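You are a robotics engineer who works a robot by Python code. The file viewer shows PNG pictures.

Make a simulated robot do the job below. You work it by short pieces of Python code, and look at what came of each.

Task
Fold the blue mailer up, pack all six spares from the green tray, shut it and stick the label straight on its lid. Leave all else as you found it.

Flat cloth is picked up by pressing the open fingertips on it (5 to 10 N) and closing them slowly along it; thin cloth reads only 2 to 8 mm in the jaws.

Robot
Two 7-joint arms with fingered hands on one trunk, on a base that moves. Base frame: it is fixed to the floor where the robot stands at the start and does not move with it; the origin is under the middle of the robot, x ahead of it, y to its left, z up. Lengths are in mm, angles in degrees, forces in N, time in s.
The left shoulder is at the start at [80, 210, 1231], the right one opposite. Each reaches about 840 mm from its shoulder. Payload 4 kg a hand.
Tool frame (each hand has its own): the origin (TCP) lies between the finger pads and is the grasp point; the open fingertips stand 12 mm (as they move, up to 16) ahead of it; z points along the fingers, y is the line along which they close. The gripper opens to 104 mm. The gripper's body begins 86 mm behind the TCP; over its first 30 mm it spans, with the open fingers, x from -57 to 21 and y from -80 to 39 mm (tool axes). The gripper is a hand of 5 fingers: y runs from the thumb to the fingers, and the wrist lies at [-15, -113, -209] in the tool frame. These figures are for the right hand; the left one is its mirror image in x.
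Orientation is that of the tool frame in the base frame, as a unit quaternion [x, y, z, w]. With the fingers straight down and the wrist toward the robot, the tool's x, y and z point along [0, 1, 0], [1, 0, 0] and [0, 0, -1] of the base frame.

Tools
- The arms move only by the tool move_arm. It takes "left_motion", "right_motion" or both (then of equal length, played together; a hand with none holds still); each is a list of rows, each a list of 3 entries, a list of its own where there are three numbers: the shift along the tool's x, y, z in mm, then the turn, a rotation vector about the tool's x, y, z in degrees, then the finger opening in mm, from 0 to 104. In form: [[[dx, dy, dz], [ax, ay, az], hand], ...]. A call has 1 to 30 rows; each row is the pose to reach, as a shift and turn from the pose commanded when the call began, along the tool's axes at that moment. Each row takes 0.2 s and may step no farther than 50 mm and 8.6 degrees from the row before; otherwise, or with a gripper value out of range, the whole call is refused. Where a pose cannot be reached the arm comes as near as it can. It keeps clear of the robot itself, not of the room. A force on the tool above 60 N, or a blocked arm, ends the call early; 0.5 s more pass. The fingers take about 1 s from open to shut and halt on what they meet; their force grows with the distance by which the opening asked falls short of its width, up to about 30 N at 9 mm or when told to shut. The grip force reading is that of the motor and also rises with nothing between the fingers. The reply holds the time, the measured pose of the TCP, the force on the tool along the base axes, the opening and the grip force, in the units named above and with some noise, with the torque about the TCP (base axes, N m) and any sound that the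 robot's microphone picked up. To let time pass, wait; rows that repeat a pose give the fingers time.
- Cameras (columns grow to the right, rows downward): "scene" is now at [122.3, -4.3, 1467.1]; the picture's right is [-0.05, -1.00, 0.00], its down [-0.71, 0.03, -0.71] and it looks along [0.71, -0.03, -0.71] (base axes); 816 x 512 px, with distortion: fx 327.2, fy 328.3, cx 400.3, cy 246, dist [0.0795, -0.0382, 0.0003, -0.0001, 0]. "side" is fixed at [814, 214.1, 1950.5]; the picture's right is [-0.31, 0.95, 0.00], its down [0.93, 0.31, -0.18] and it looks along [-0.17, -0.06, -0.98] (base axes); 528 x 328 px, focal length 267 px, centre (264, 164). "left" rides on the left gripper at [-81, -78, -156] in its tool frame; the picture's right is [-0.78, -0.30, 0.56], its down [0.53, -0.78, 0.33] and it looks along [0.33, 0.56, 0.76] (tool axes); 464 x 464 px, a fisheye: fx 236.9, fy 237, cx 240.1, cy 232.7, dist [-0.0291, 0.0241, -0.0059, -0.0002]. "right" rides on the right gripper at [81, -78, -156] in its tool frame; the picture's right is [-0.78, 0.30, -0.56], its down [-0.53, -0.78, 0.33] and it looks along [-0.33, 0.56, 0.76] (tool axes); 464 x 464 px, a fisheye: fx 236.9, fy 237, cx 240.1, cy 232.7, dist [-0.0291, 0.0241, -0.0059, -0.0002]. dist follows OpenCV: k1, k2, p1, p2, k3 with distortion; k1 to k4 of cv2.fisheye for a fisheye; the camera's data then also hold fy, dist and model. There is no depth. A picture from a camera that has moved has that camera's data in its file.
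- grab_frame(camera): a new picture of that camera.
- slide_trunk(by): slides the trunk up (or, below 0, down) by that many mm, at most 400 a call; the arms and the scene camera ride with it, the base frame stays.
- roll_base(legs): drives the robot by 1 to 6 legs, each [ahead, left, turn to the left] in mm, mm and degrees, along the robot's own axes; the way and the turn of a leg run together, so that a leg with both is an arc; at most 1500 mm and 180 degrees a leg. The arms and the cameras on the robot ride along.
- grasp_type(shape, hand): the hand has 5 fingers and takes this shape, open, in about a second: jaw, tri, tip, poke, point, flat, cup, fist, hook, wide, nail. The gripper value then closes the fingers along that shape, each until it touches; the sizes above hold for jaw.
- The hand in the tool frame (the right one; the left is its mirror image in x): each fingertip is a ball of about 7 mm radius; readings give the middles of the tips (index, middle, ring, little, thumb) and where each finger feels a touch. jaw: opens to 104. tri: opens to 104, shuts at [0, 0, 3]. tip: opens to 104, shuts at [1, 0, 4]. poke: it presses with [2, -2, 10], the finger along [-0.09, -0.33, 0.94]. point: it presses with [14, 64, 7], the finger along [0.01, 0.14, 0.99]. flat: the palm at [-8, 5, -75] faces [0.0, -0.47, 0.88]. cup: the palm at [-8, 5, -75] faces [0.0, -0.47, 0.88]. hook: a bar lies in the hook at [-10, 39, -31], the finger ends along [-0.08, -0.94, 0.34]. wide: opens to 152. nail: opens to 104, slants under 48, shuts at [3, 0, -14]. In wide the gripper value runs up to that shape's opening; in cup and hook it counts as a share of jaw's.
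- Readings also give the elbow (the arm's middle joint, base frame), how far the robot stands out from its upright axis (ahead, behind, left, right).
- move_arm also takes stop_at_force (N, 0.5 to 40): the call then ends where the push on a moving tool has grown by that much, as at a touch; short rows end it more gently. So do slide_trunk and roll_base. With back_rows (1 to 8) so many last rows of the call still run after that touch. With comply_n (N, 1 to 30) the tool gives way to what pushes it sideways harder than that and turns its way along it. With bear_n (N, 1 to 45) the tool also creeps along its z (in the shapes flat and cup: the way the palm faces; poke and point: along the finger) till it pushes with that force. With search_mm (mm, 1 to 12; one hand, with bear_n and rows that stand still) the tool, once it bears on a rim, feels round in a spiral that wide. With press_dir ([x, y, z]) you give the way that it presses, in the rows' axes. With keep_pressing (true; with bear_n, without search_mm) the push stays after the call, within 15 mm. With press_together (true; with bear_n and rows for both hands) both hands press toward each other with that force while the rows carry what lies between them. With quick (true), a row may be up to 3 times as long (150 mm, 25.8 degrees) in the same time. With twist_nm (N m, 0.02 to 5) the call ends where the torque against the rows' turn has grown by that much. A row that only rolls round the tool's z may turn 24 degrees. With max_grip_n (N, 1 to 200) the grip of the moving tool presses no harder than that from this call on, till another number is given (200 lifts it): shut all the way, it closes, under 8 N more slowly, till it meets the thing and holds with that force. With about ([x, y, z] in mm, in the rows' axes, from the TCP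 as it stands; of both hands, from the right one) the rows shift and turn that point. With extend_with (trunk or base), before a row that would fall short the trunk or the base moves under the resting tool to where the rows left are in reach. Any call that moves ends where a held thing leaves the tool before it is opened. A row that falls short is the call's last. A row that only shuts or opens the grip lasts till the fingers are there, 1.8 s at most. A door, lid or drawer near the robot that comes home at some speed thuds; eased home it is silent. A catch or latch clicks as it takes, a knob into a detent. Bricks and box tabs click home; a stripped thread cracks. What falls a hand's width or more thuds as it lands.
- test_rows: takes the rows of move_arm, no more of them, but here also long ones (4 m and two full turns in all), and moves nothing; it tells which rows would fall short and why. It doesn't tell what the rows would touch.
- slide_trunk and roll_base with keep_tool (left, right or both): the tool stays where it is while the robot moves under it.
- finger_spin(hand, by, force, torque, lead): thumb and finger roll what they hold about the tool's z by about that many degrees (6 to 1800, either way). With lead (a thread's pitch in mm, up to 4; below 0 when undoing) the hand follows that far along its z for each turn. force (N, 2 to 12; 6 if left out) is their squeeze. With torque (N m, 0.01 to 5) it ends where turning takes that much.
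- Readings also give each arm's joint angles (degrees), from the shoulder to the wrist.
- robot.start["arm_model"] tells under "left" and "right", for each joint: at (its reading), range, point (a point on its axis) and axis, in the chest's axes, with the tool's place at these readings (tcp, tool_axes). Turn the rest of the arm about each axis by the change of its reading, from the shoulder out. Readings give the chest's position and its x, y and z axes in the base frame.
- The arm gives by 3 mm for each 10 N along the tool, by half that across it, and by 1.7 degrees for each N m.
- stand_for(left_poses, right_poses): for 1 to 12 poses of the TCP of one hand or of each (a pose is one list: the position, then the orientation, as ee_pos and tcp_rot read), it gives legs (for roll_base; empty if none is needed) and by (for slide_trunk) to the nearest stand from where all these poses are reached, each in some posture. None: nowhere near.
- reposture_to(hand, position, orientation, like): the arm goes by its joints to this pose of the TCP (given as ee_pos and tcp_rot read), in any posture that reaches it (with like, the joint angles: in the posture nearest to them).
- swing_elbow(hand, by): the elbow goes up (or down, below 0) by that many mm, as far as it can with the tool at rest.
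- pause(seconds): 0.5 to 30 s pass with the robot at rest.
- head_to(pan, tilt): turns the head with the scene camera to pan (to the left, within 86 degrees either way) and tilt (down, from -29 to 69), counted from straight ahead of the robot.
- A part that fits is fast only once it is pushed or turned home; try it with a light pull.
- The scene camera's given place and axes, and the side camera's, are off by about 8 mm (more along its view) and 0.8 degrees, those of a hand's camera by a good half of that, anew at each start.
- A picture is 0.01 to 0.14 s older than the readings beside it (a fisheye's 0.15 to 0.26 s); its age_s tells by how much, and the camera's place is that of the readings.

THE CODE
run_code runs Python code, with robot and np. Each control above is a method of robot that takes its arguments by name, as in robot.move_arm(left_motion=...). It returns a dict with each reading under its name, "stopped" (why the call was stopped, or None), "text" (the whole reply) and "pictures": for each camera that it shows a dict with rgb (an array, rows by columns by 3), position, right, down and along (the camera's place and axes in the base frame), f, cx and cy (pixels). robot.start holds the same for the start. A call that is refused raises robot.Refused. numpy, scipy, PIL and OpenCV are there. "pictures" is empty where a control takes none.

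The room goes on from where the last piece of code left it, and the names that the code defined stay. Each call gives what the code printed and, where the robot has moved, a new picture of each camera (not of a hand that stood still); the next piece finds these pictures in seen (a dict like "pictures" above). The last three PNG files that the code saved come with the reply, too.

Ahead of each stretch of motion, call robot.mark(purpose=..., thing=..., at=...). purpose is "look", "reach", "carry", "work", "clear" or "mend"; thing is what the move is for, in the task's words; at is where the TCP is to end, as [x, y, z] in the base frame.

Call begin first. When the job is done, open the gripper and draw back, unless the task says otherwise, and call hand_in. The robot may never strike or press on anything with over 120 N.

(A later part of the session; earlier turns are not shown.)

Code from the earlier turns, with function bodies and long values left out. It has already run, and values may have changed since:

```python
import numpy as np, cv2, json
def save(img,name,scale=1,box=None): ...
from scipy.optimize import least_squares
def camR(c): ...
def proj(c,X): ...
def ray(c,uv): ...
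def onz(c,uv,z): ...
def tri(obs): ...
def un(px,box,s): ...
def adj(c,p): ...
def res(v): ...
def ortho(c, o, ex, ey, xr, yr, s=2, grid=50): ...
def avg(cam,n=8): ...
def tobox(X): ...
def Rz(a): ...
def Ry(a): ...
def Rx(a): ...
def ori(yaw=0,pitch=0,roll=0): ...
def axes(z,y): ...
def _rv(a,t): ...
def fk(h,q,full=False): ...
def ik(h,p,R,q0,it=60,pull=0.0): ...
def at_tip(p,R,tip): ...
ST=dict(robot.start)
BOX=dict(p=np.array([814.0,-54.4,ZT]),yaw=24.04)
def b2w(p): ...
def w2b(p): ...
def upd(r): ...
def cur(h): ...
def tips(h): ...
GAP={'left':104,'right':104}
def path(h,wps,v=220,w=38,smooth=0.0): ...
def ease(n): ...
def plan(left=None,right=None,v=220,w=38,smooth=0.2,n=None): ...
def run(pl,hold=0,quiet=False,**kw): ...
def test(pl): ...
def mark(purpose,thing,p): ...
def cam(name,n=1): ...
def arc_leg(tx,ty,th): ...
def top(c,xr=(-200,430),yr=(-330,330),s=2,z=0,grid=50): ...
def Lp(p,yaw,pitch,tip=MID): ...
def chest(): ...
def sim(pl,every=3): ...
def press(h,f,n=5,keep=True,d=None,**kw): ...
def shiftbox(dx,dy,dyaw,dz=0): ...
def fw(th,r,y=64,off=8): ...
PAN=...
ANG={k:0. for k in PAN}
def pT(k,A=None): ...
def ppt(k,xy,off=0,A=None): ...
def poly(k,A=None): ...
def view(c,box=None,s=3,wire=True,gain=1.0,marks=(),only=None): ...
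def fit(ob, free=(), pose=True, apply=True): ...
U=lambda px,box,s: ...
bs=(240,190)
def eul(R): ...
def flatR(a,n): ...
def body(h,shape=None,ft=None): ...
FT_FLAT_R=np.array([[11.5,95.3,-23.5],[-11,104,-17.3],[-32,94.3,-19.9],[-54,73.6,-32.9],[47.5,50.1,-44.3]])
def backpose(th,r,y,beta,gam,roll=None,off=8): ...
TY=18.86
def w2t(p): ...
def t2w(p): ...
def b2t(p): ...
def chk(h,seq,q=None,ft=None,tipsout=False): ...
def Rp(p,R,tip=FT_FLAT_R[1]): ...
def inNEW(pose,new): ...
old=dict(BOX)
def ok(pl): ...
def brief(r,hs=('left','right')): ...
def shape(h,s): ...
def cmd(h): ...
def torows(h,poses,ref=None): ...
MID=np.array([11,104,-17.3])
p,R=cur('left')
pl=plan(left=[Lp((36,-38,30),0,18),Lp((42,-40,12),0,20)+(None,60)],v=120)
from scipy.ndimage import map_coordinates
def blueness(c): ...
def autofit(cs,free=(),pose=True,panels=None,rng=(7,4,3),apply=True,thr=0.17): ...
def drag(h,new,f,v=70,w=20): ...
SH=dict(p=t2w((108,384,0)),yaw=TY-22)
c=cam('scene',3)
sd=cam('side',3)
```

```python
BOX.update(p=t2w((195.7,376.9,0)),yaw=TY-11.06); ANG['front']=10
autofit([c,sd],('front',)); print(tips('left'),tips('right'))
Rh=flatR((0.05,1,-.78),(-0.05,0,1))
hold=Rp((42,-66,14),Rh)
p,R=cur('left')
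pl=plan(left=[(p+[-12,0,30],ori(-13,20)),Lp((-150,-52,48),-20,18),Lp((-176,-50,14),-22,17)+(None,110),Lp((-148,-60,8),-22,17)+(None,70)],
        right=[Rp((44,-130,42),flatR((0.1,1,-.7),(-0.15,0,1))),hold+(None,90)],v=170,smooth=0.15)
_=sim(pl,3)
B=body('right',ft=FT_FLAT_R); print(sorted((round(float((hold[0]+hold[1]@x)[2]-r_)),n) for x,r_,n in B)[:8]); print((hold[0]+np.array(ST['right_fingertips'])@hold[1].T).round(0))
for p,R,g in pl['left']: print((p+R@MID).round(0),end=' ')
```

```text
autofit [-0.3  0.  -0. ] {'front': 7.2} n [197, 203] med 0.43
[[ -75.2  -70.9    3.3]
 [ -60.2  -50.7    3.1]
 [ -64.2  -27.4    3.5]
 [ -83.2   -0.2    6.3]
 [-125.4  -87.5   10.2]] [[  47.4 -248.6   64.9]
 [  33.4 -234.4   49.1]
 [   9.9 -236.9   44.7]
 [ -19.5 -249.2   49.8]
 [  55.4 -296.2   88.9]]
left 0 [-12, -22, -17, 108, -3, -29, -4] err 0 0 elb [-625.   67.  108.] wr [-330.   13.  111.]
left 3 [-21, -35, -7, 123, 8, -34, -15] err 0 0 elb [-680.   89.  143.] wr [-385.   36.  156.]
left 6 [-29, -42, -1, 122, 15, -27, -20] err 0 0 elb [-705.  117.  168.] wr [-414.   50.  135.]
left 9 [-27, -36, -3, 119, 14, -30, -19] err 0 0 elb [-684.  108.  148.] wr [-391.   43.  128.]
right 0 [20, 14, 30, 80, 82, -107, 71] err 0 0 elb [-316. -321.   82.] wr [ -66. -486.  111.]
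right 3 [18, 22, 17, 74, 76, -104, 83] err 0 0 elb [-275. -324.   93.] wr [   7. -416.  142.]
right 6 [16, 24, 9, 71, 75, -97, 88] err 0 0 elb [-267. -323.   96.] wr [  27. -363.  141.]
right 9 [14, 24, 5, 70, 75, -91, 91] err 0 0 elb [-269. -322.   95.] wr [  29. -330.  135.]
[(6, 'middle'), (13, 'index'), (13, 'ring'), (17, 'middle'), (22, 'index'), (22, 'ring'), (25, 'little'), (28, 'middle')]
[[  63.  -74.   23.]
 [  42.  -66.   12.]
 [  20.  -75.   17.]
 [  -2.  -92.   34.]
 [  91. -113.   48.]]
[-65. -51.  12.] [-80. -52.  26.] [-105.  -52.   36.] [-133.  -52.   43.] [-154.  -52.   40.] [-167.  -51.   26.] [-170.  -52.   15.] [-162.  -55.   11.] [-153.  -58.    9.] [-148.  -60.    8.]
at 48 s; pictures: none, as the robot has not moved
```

```python
p,R=cur('left')
pl=plan(left=[(p+[-12,0,30],ori(-13,20)),Lp((-155,-52,48),-20,18),Lp((-180,-50,16),-22,17)+(None,110)],
        right=[Rp((44,-130,42),flatR((0.1,1,-.7),(-0.15,0,1))),hold+(None,110)],v=170,smooth=0.12)
if ok(pl):
    mark('reach','blue mailer front wall',pl['left'][-1][0])
    r=run(pl); r=press('right',14,7,d=(0,0,-1)); print(tips('right'),tips('left'))
    c=cam('scene',3); sd=cam('side',3); cl=cam('left',3); ANG['front']=18
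    autofit([c,cl],('front',))
    save(view(c,(240,190,600,470),3,True,1.3),'a.png'); save(view(cl,(100,0,464,300),3,True,1.3),'b.png')
```

```text
t 50.8 stopped: None
  left p [-277.5  -24.5  -35.1] eul [-22.  16.  -0.] F [ 0.7 -0.1 -0.3]  gap 96.2 grip 0.2 q [-29, -45, -2, 123, 14, -26, -19]
  right p [ 49.4 -95.6 118.1] eul [ 83. -66. 173.] F [-0.2  0.1  0.3]  gap 0.0 grip 0.0 q [4, 25, 20, 71, 69, -96, 89]
t 52.7 stopped: None
  right p [ 49.5 -95.7 104.6] eul [ 82. -65. 172.] F [-0.3 -2.1 14.3] ('meanF', array([-0.2, -2.2,  8. ])) gap 0.0 grip 0.0 q [4, 24, 21, 68, 69, -95, 86]
  | right_still pressing with: 14
  | right_touch: [-, [-13.7, 105.7, -18.9], [-28.8, 103.8, -20.6], -, -]
[[  66.2  -76.3   11.3]
 [  44.5  -66.3    6.9]
 [  22.2  -74.     7. ]
 [   0.4  -93.7   21.3]
 [  93.5 -115.3   35.8]] [[-203.4  -70.1   15.4]
 [-184.3  -52.7   13. ]
 [-184.7  -28.9   14.9]
 [-198.8    0.8   21.5]
 [-254.9  -79.4   26.6]]
autofit [ 1.3  0.6 -0.2] {'front': 19.1} n [206, 171] med 0.75
at 53 s; pictures: scene, right, left, side, a.png, b.png
```

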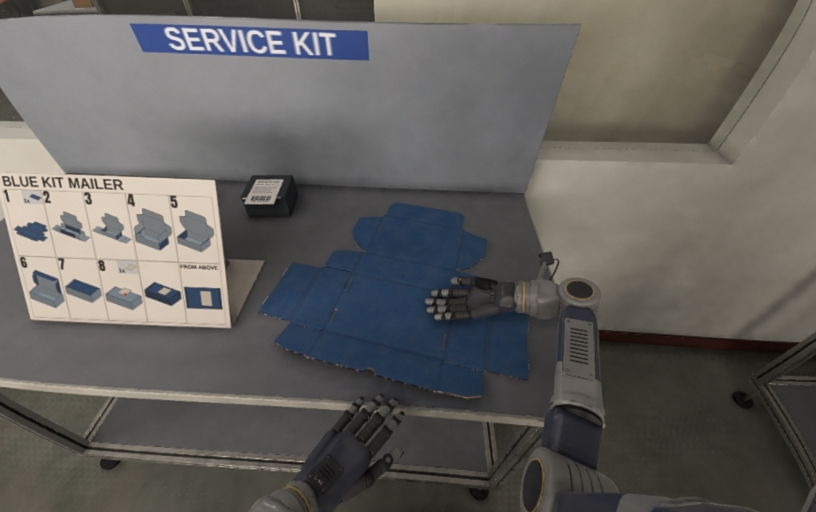

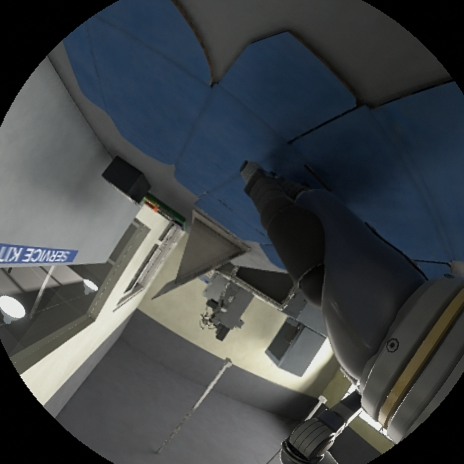

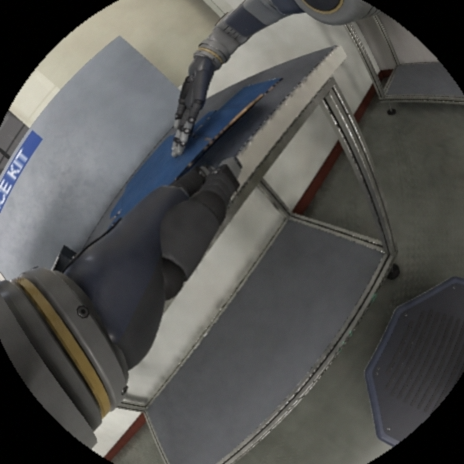

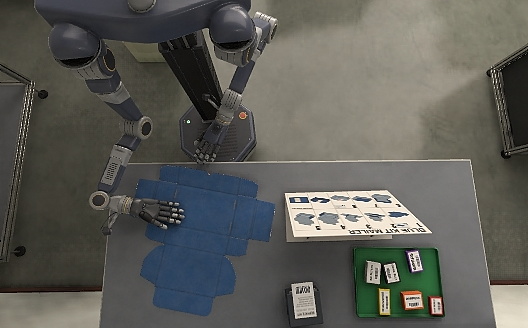

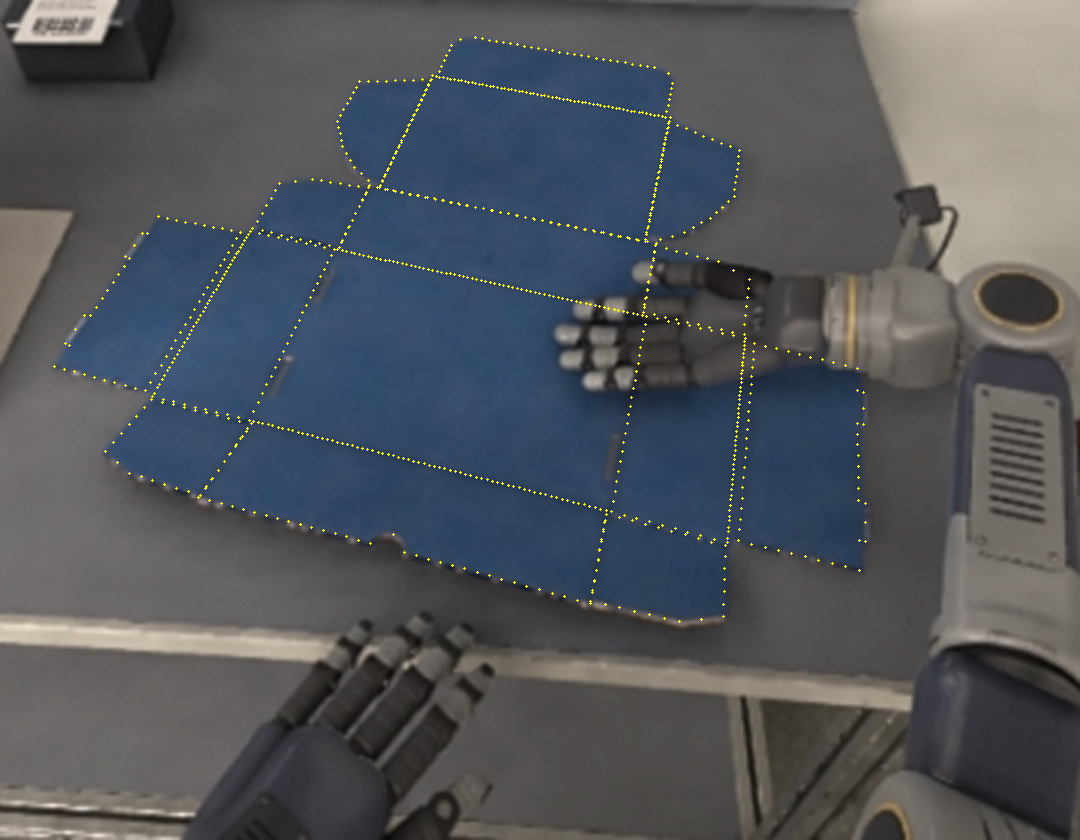

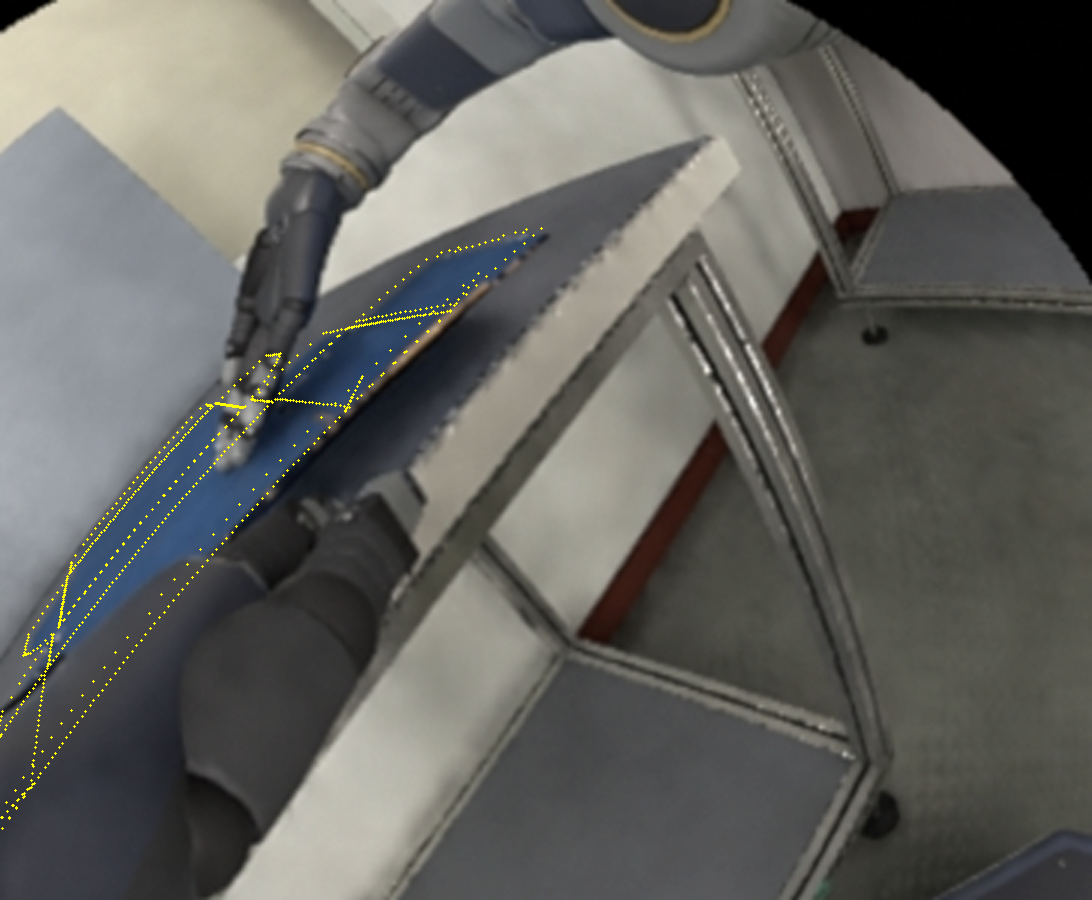

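```python
mark('work','blue mailer base',cur('right')[0])
r=press('right',22,3,d=(0,0,-1))
wp=[Lp((-168,-68,7),-22,17)+(None,60),Lp((-145,-78,6.5),-22,17)+(None,60)]+[Lp(fw(t,r_,y=-78+t/16,off=8),-22+t/13,17-t/7) for t,r_ in [(24,59),(40,55),(55,52),(70,51),(85,50),(100,48),(112,46),(124,44),(136,43)]]
pl=plan(left=wp,v=70,smooth=0.1)
if ok(pl):
    mark('work','blue mailer front wall',pl['left'][-1][0])
    r=run(pl,hold=2); print(tips('left'))
    c=cam('scene',3); sd=cam('side',3); cl=cam('left',3); ANG['front']=128
    save(view(c,(240,190,600,470),3,True,1.3),'a.png'); save(view(cl,(100,0,464,300),3,True,1.3),'b.png')
```

```text
t 53.8 stopped: None
  right p [ 47.3 -95.2 105.3] eul [ 82. -65. 172.] F [-0.1 -4.1 24.8] ('meanF', array([-0.9, -4.3, 20.7])) gap 0.0 grip 0.0 q [4, 24, 21, 68, 70, -95, 86]
  | right_still pressing with: 22
  | right_touch: [-, [-13.7, 109.0, -15.2], [-30.5, 101.4, -29.0], -, -]
t 57.5 stopped: None
  left p [-161.6  -60.5   24.4] eul [-12.  -2.  -0.] F [-3.1 -0.9  1.3] ('meanF', array([-3.7, -0.7,  1.1])) gap 96.2 grip 0.0 q [-14, 4, -27, 115, -5, -84, 11]
  | left_touch: [-, [16.7, 115.7, -21.6], -, -, -]
  | right_still pressing with: 22
  | right_touch: [-, [-13.6, 108.0, -23.5], [-29.0, 104.9, -23.8], -, -]
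[[ -69.4  -92.3   45. ]
 [ -52.8  -71.    42.7]
 [ -58.5  -48.7   44.6]
 [ -74.5  -22.4   57.7]
 [-112.9 -111.8   69.2]]
at 58 s; pictures: scene, right, left, side, a.png, b.png
```

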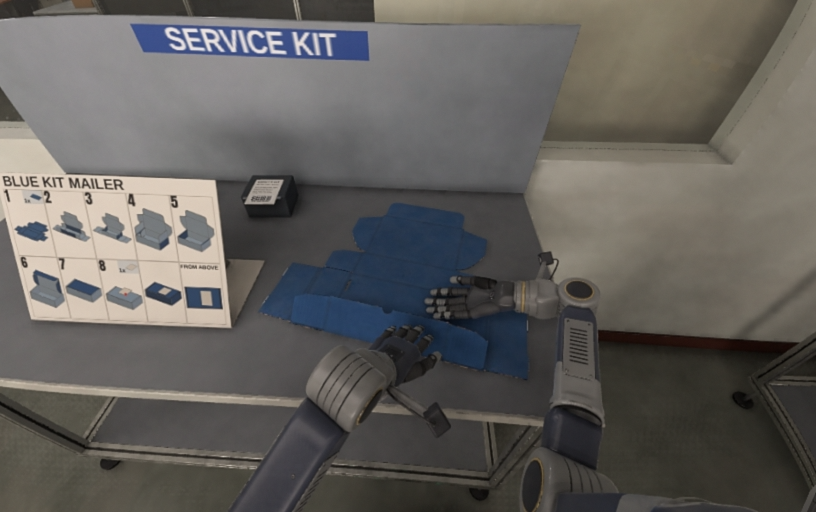

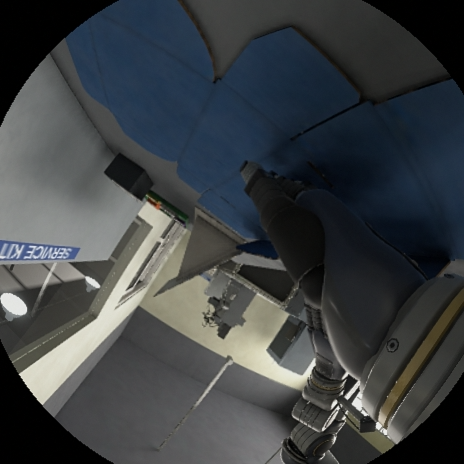

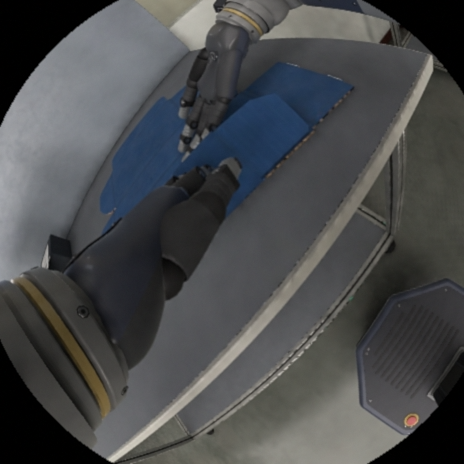

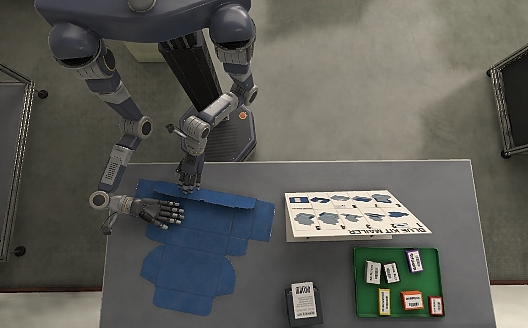

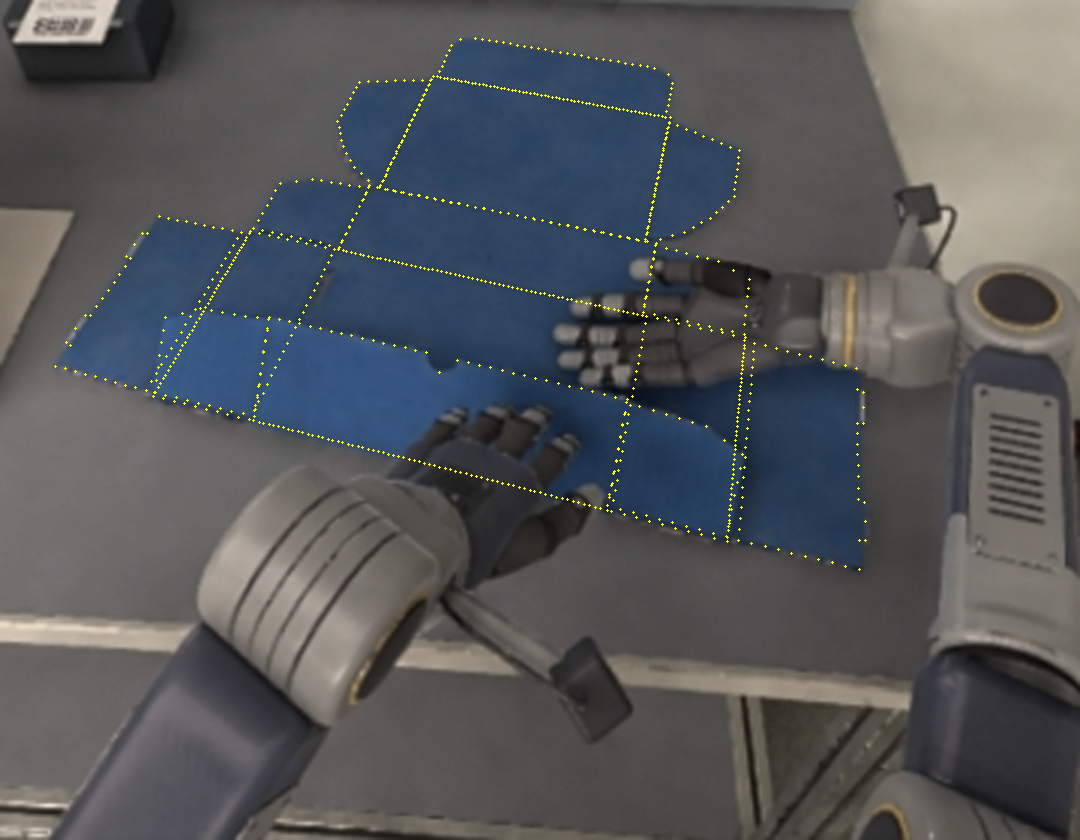

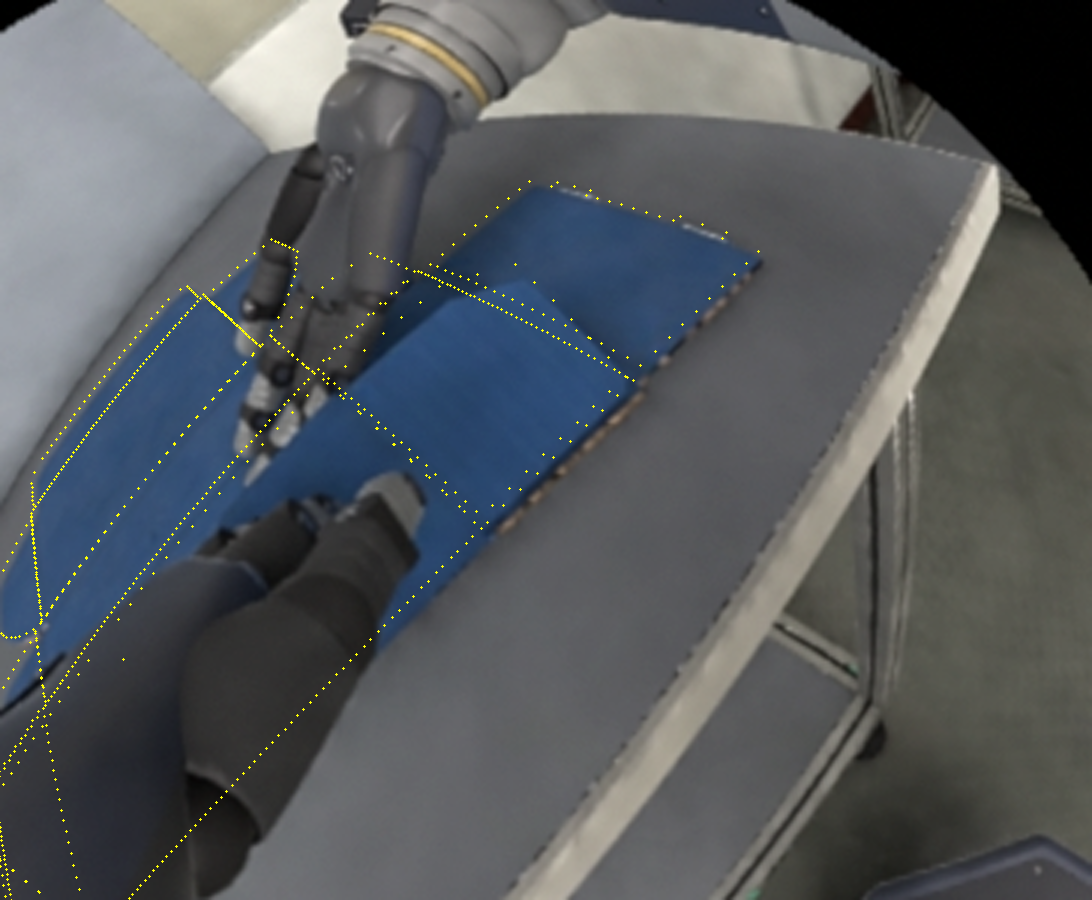

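```python
pl=plan(left=[Lp((-78,-70,50),-12,-1),Lp((-122,-70,56),-10,0)],v=90,smooth=0.1)
mark('clear','blue mailer front wall',pl['left'][-1][0])
r=run(pl,hold=1)
c=cam('scene',3); sd=cam('side',3); cl=cam('left',3); ANG['front']=90
save(view(c,(240,190,600,470),3,True,1.3),'a.png'); save(view(cl,(100,0,464,300),3,True,1.3),'b.png')
```

```text
t 60.0 stopped: None
  left p [-223.5  -60.    34.8] eul [-10.  -0.   0.] F [-0.4 -0.3 -0.6]  gap 96.2 grip 0.0 q [-16, -10, -29, 127, -15, -82, 14]
  | right_still pressing with: 22
  | right_touch: [-, [-12.9, 109.4, -17.1], -, -, -]
at 60 s; pictures: scene, left, side, a.png, b.png
```

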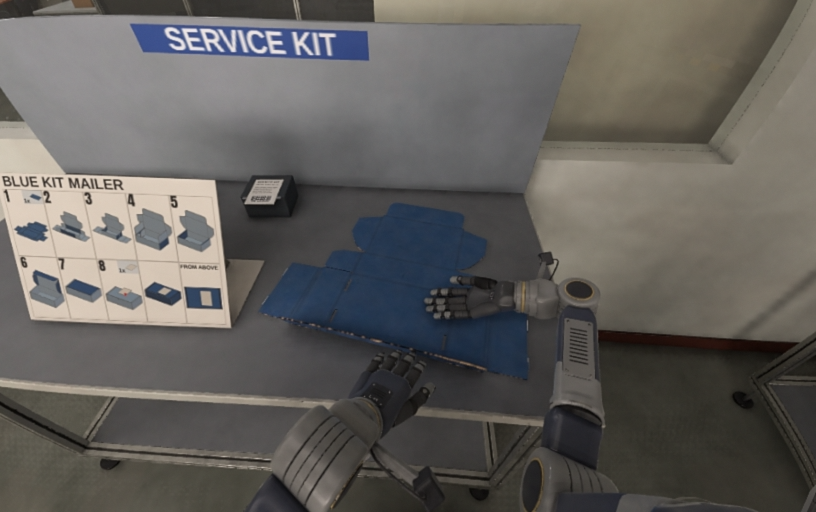

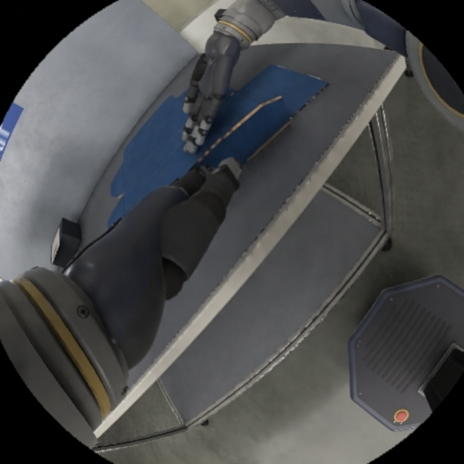

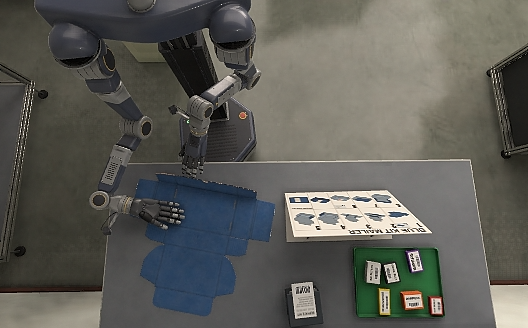

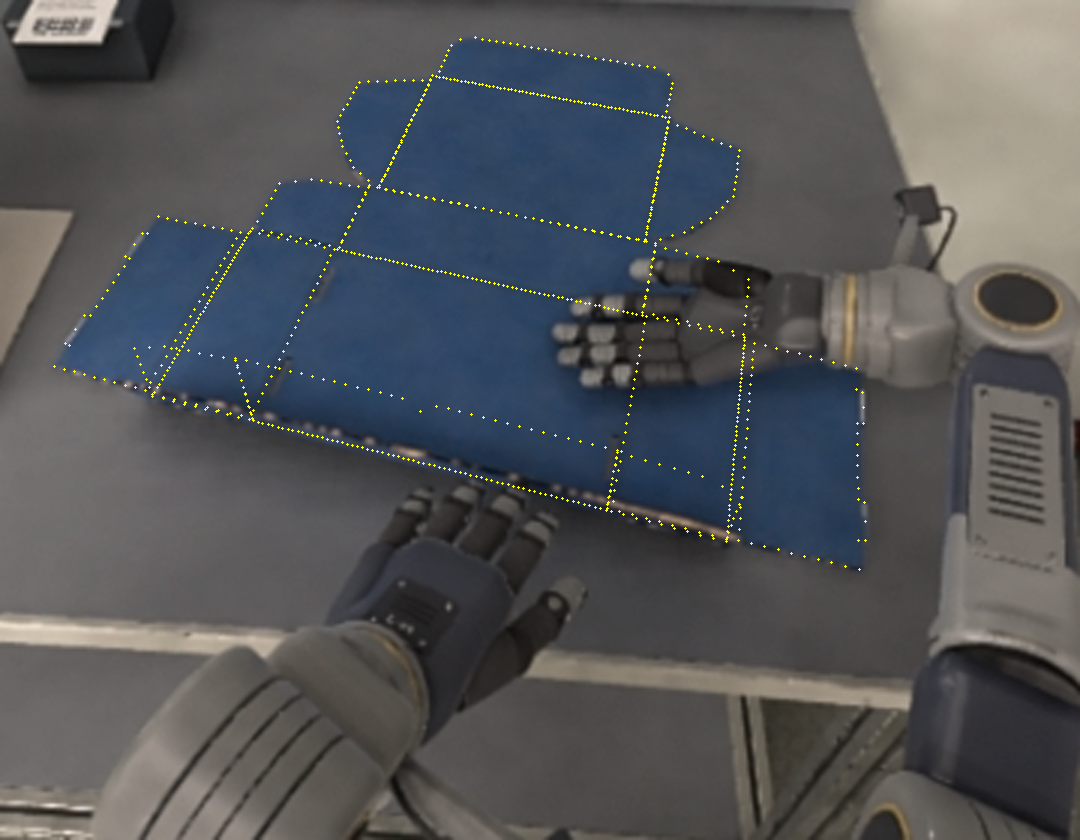

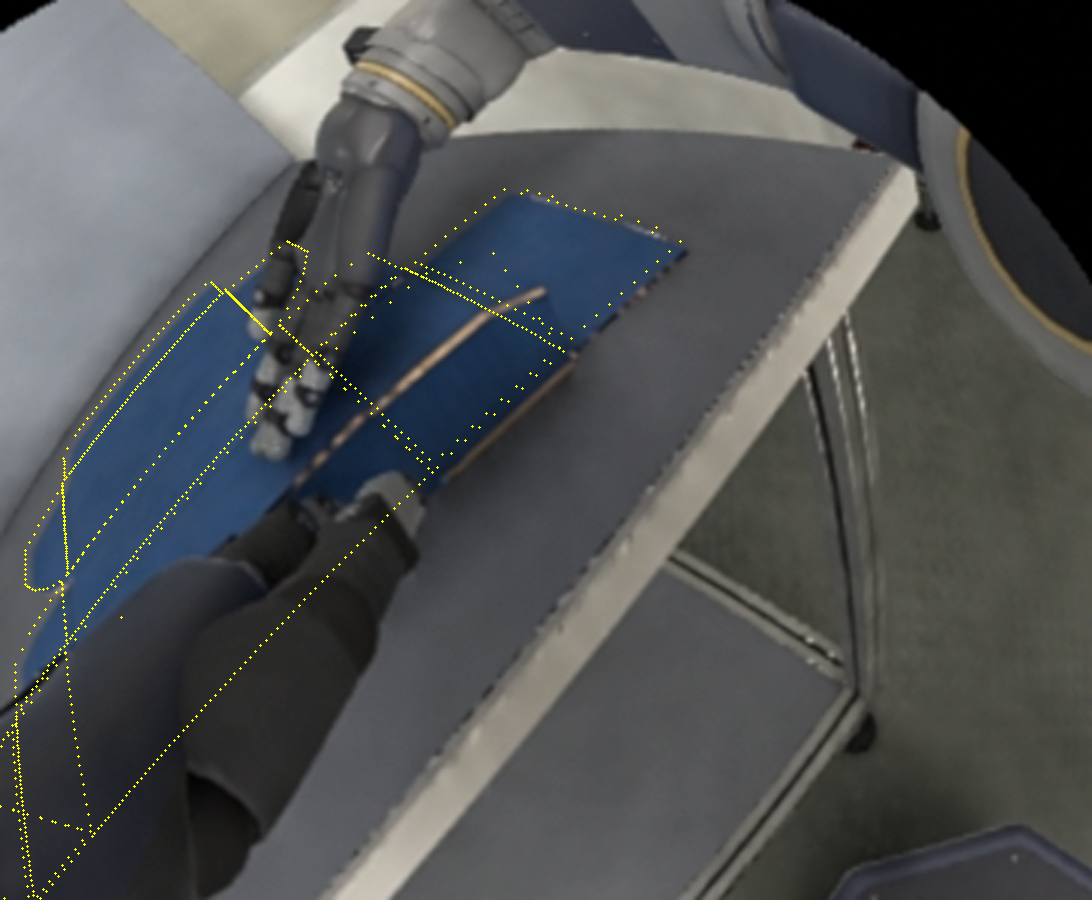

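```python
fit([(cl,U((546,290),(100,0),3),'fearR',(-139,-201)),(c,U((104,378),bs,3),'fearL',(-139,201))],('front',),pose=False)
wp=[Lp(fw(t,r_,y=-70,off=8),-10,-(t-66)/9) for t,r_ in [(72,52),(88,50),(104,47),(120,45),(136,44),(150,44),(163,44),(176,44)]]
pl=plan(left=wp,v=70,smooth=0.1)
if ok(pl):
    mark('work','blue mailer front wall',pl['left'][-1][0])
    r=run(pl,hold=2); print(tips('left'))
    c=cam('scene',3); cl=cam('left',3); ANG['front']=168
    save(view(c,(240,190,600,470),3,True,1.3),'a.png'); save(view(cl,(100,0,464,300),3,True,1.3),'b.png')
```

```text
fit [ 0.  0.  0. 61.] {'front': np.float64(61.0)} res [-0.6 -2.   3.4  3.9]
t 62.5 stopped: None
  left p [-147.7  -66.    26.4] eul [-10.  -8.   0.] F [-26.1   2.8  19.4] ('meanF', array([-28. ,   2.3,  22.7])) gap 96.2 grip 0.1 q [-15, 14, -27, 108, -2, -92, 16]
  | left_touch: [-, [12.5, 114.8, -23.4], -, -, -]
  | right_still pressing with: 22
  | right_touch: [-, [-13.2, 107.5, -19.9], [-32.3, 103.2, -24.9], -, -]
[[ -53.   -95.    37.5]
 [ -35.5  -75.8   35.3]
 [ -43.6  -51.1   37.3]
 [ -59.2  -25.7   52.5]
 [ -93.4 -116.6   65.1]]
at 63 s; pictures: scene, right, left, side, a.png, b.png
```

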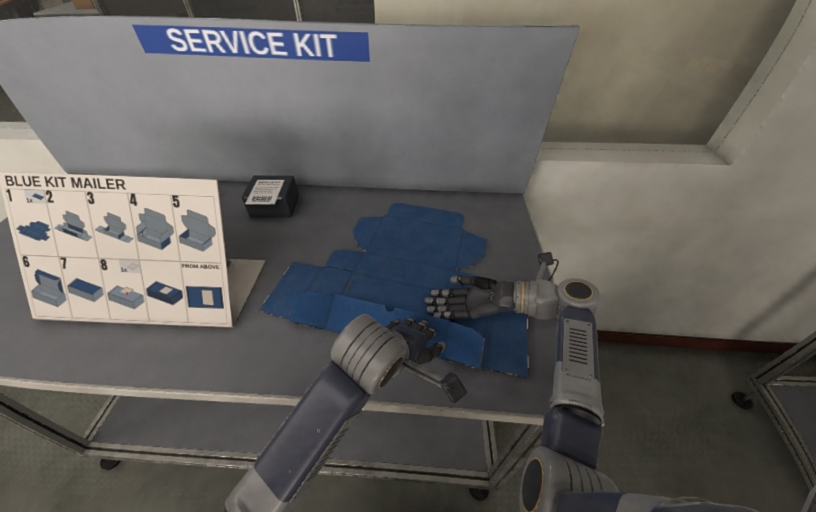

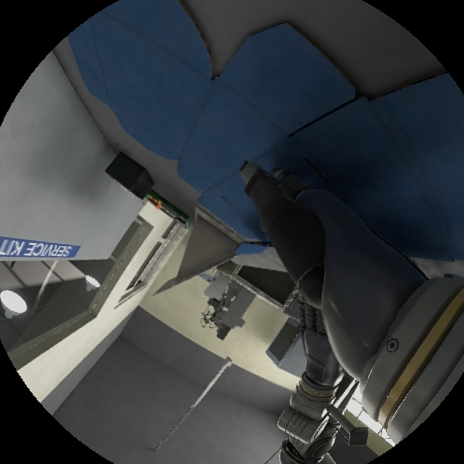

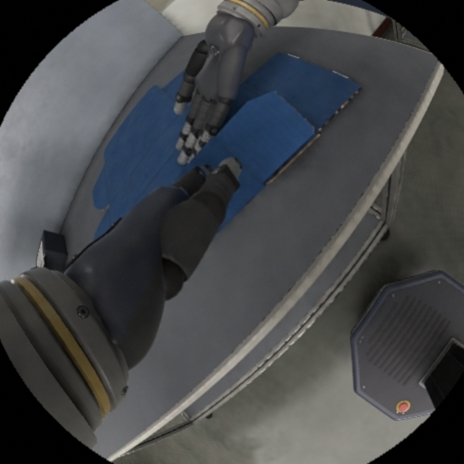

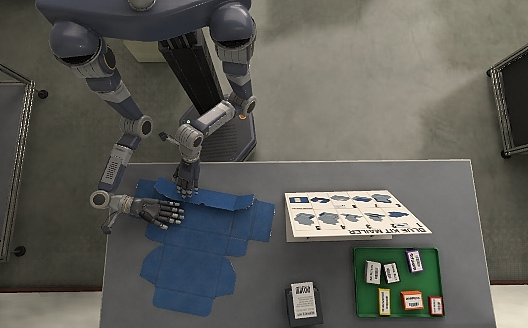

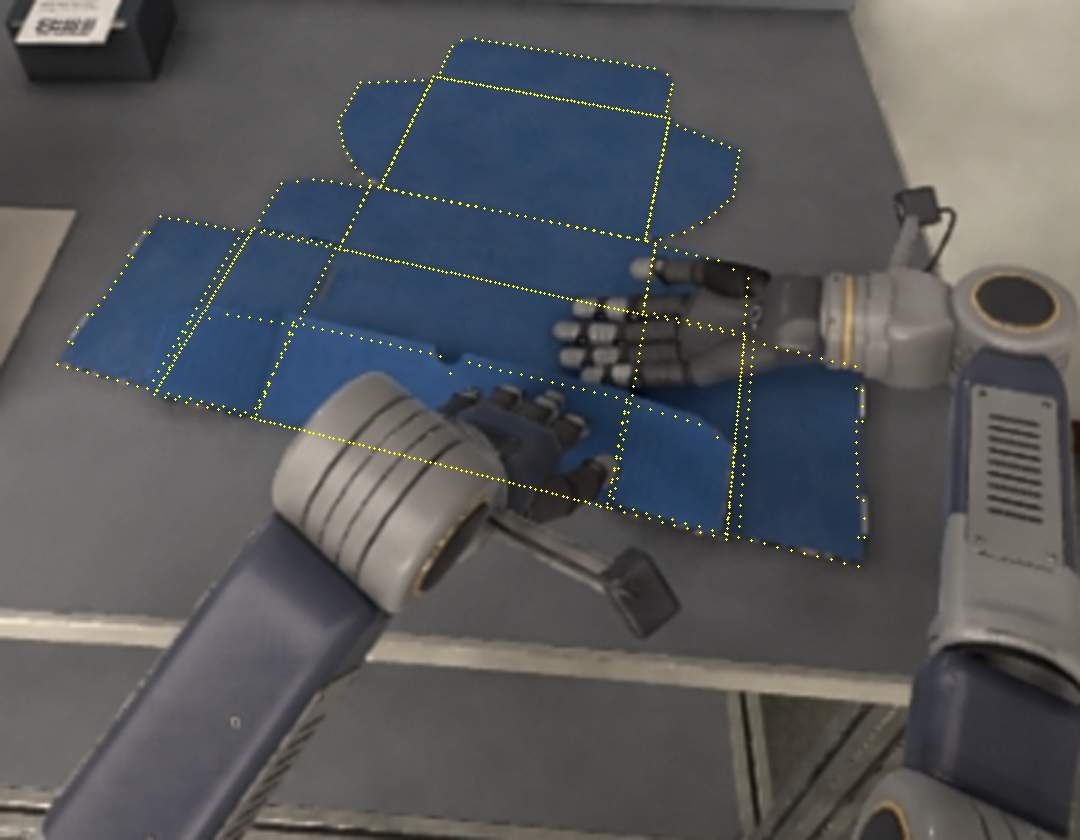

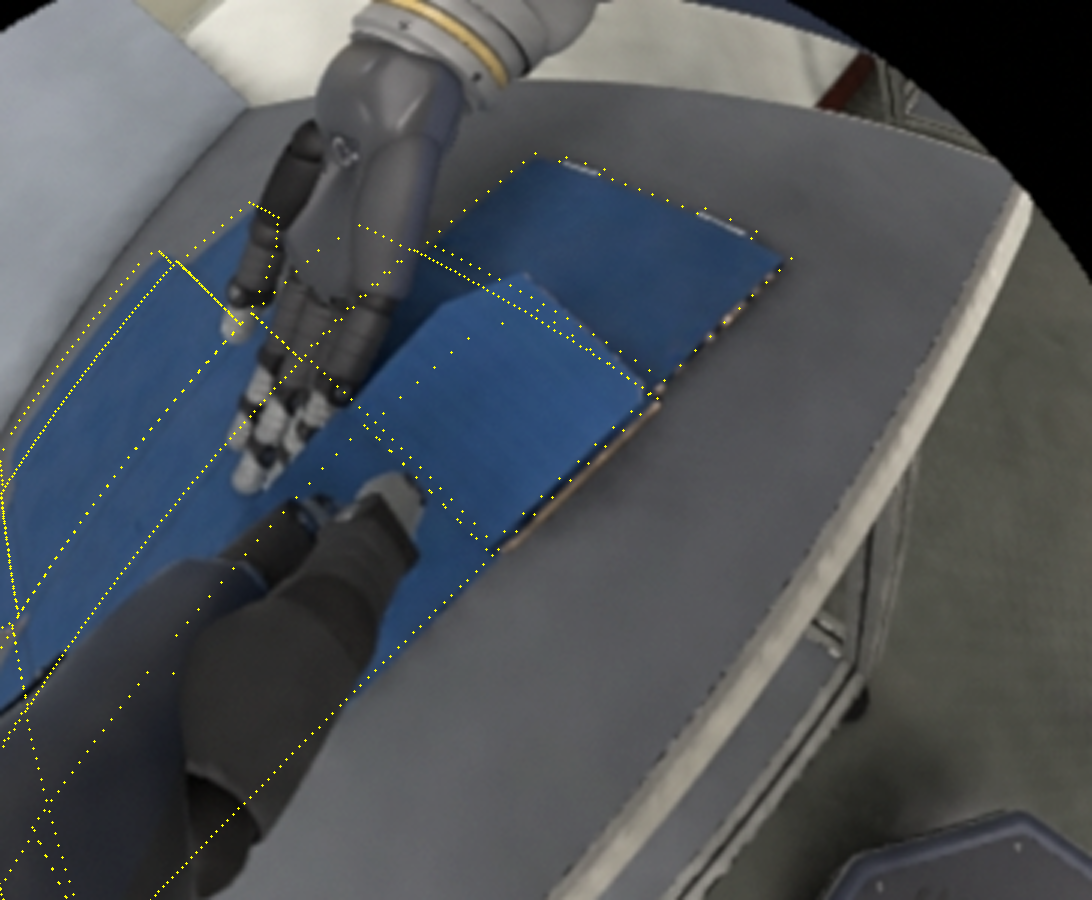

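```python
brief(r); print(tips('right'))
sd=cam('side',4); cr=cam('right',3)
ANG['front']=142
save(view(sd,(110,160,290,260),7,False,1.4),'a.png'); save(view(c,(250,270,540,390),5,False,1.5),'b.png'); save(view(cl,(100,0,464,300),3,True,1.3),'c.png')
```

```text
t 62.5 stopped: None
  left p [-147.7  -66.    26.4] eul [-10.  -8.   0.] F [-26.1   2.8  19.4] ('meanF', array([-28. ,   2.3,  22.7])) gap 96.2 grip 0.1 q [-15, 14, -27, 108, -2, -92, 16]
  right p [ 45.3 -95.9 107.5] eul [ 81. -64. 171.] F [ 1.2 -2.7 21.8] ('meanF', array([ 0.5, -2. , 20.8])) gap 95.9 grip 0.0 q [4, 24, 21, 67, 70, -94, 85]
  | left_touch: [-, [12.5, 114.8, -23.4], -, -, -]
  | right_still pressing with: 22
  | right_touch: [-, [-13.2, 107.5, -19.9], [-32.3, 103.2, -24.9], -, -]
[[  63.9  -76.5   11.2]
 [  43.6  -66.7    6.5]
 [  19.6  -76.1    7. ]
 [  -4.1  -93.2   24. ]
 [  90.3 -114.6   39.2]]
at 63 s; pictures: a.png, b.png, c.png
```

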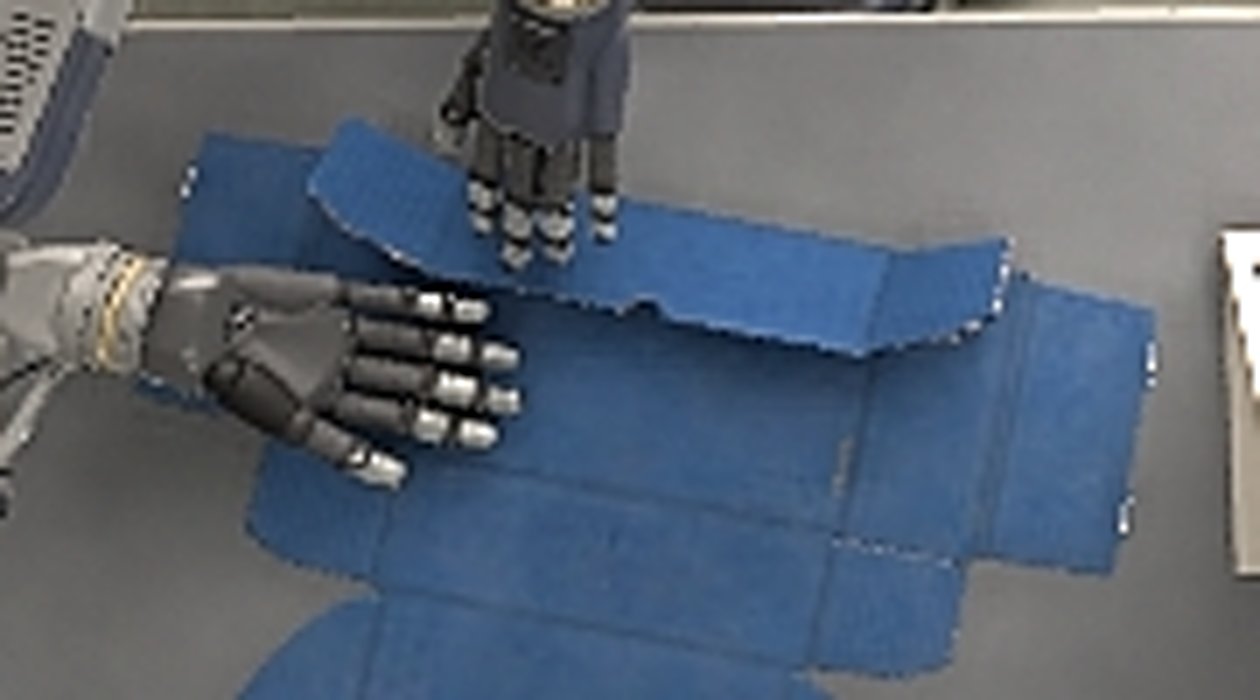

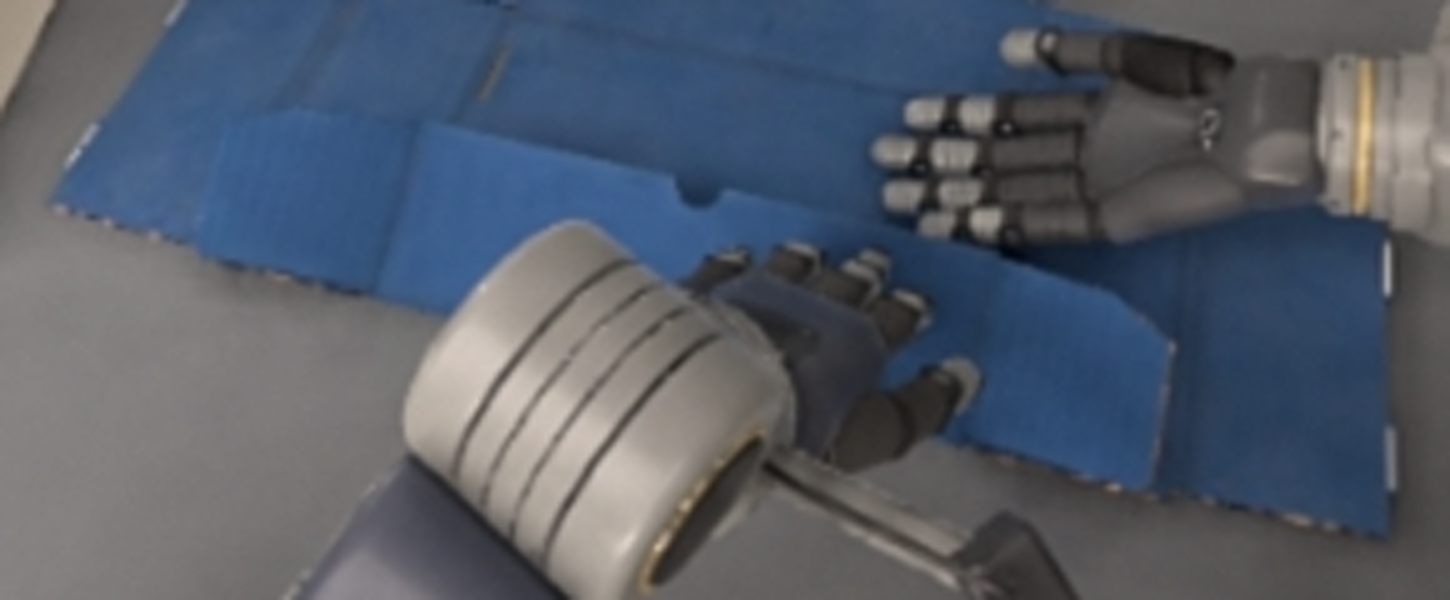

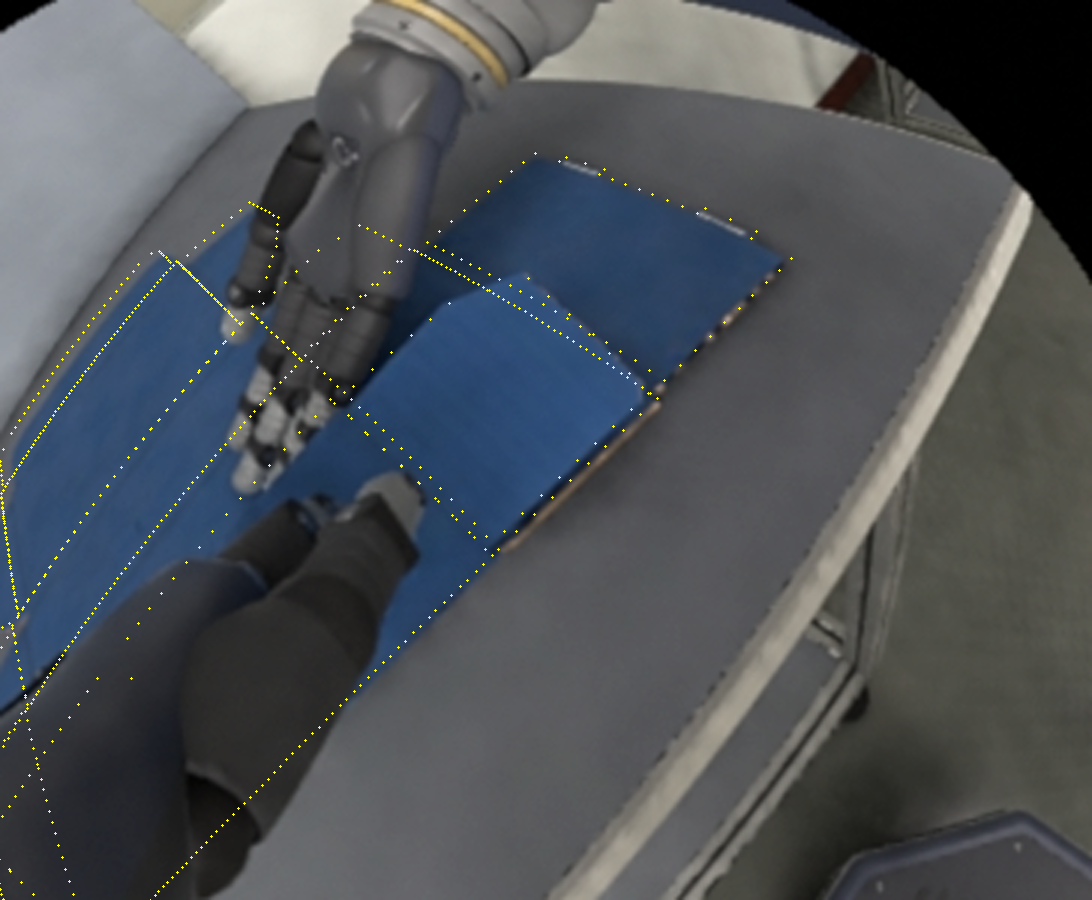

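```python
pl=plan(left=[Lp((-62,-72,44),-10,-6),Lp((-88,-70,52),-10,-2),Lp((-126,-70,56),-10,0)],v=90,smooth=0.1)
mark('clear','blue mailer front wall',pl['left'][-1][0])
r=run(pl,hold=1)
c=cam('scene',3); sd=cam('side',4); cl=cam('left',3); ANG['front']=72
autofit([c,sd],panels=[k for k in PAN if k[0]!='f'])
save(view(c,(240,190,600,470),3,True,1.3),'a.png'); save(view(cl,(100,0,464,300),3,True,1.3),'b.png'); save(view(sd,(110,160,290,260),7,True,1.4),'c.png')
```

```text
t 64.5 stopped: None
  left p [-229.7  -62.5   34.5] eul [-9. -0.  0.] F [ 0.6 -0.2  0.2]  gap 96.2 grip 0.1 q [-17, -11, -30, 128, -16, -83, 15]
  | right_still pressing with: 22
  | right_touch: [-, [-14.9, 107.5, -20.6], [-30.4, 104.3, -24.6], -, -]
autofit [-0.3 -0.5  0.1] {} n [186, 152] med 0.37
at 64 s; pictures: scene, left, side, a.png, b.png, c.png
```

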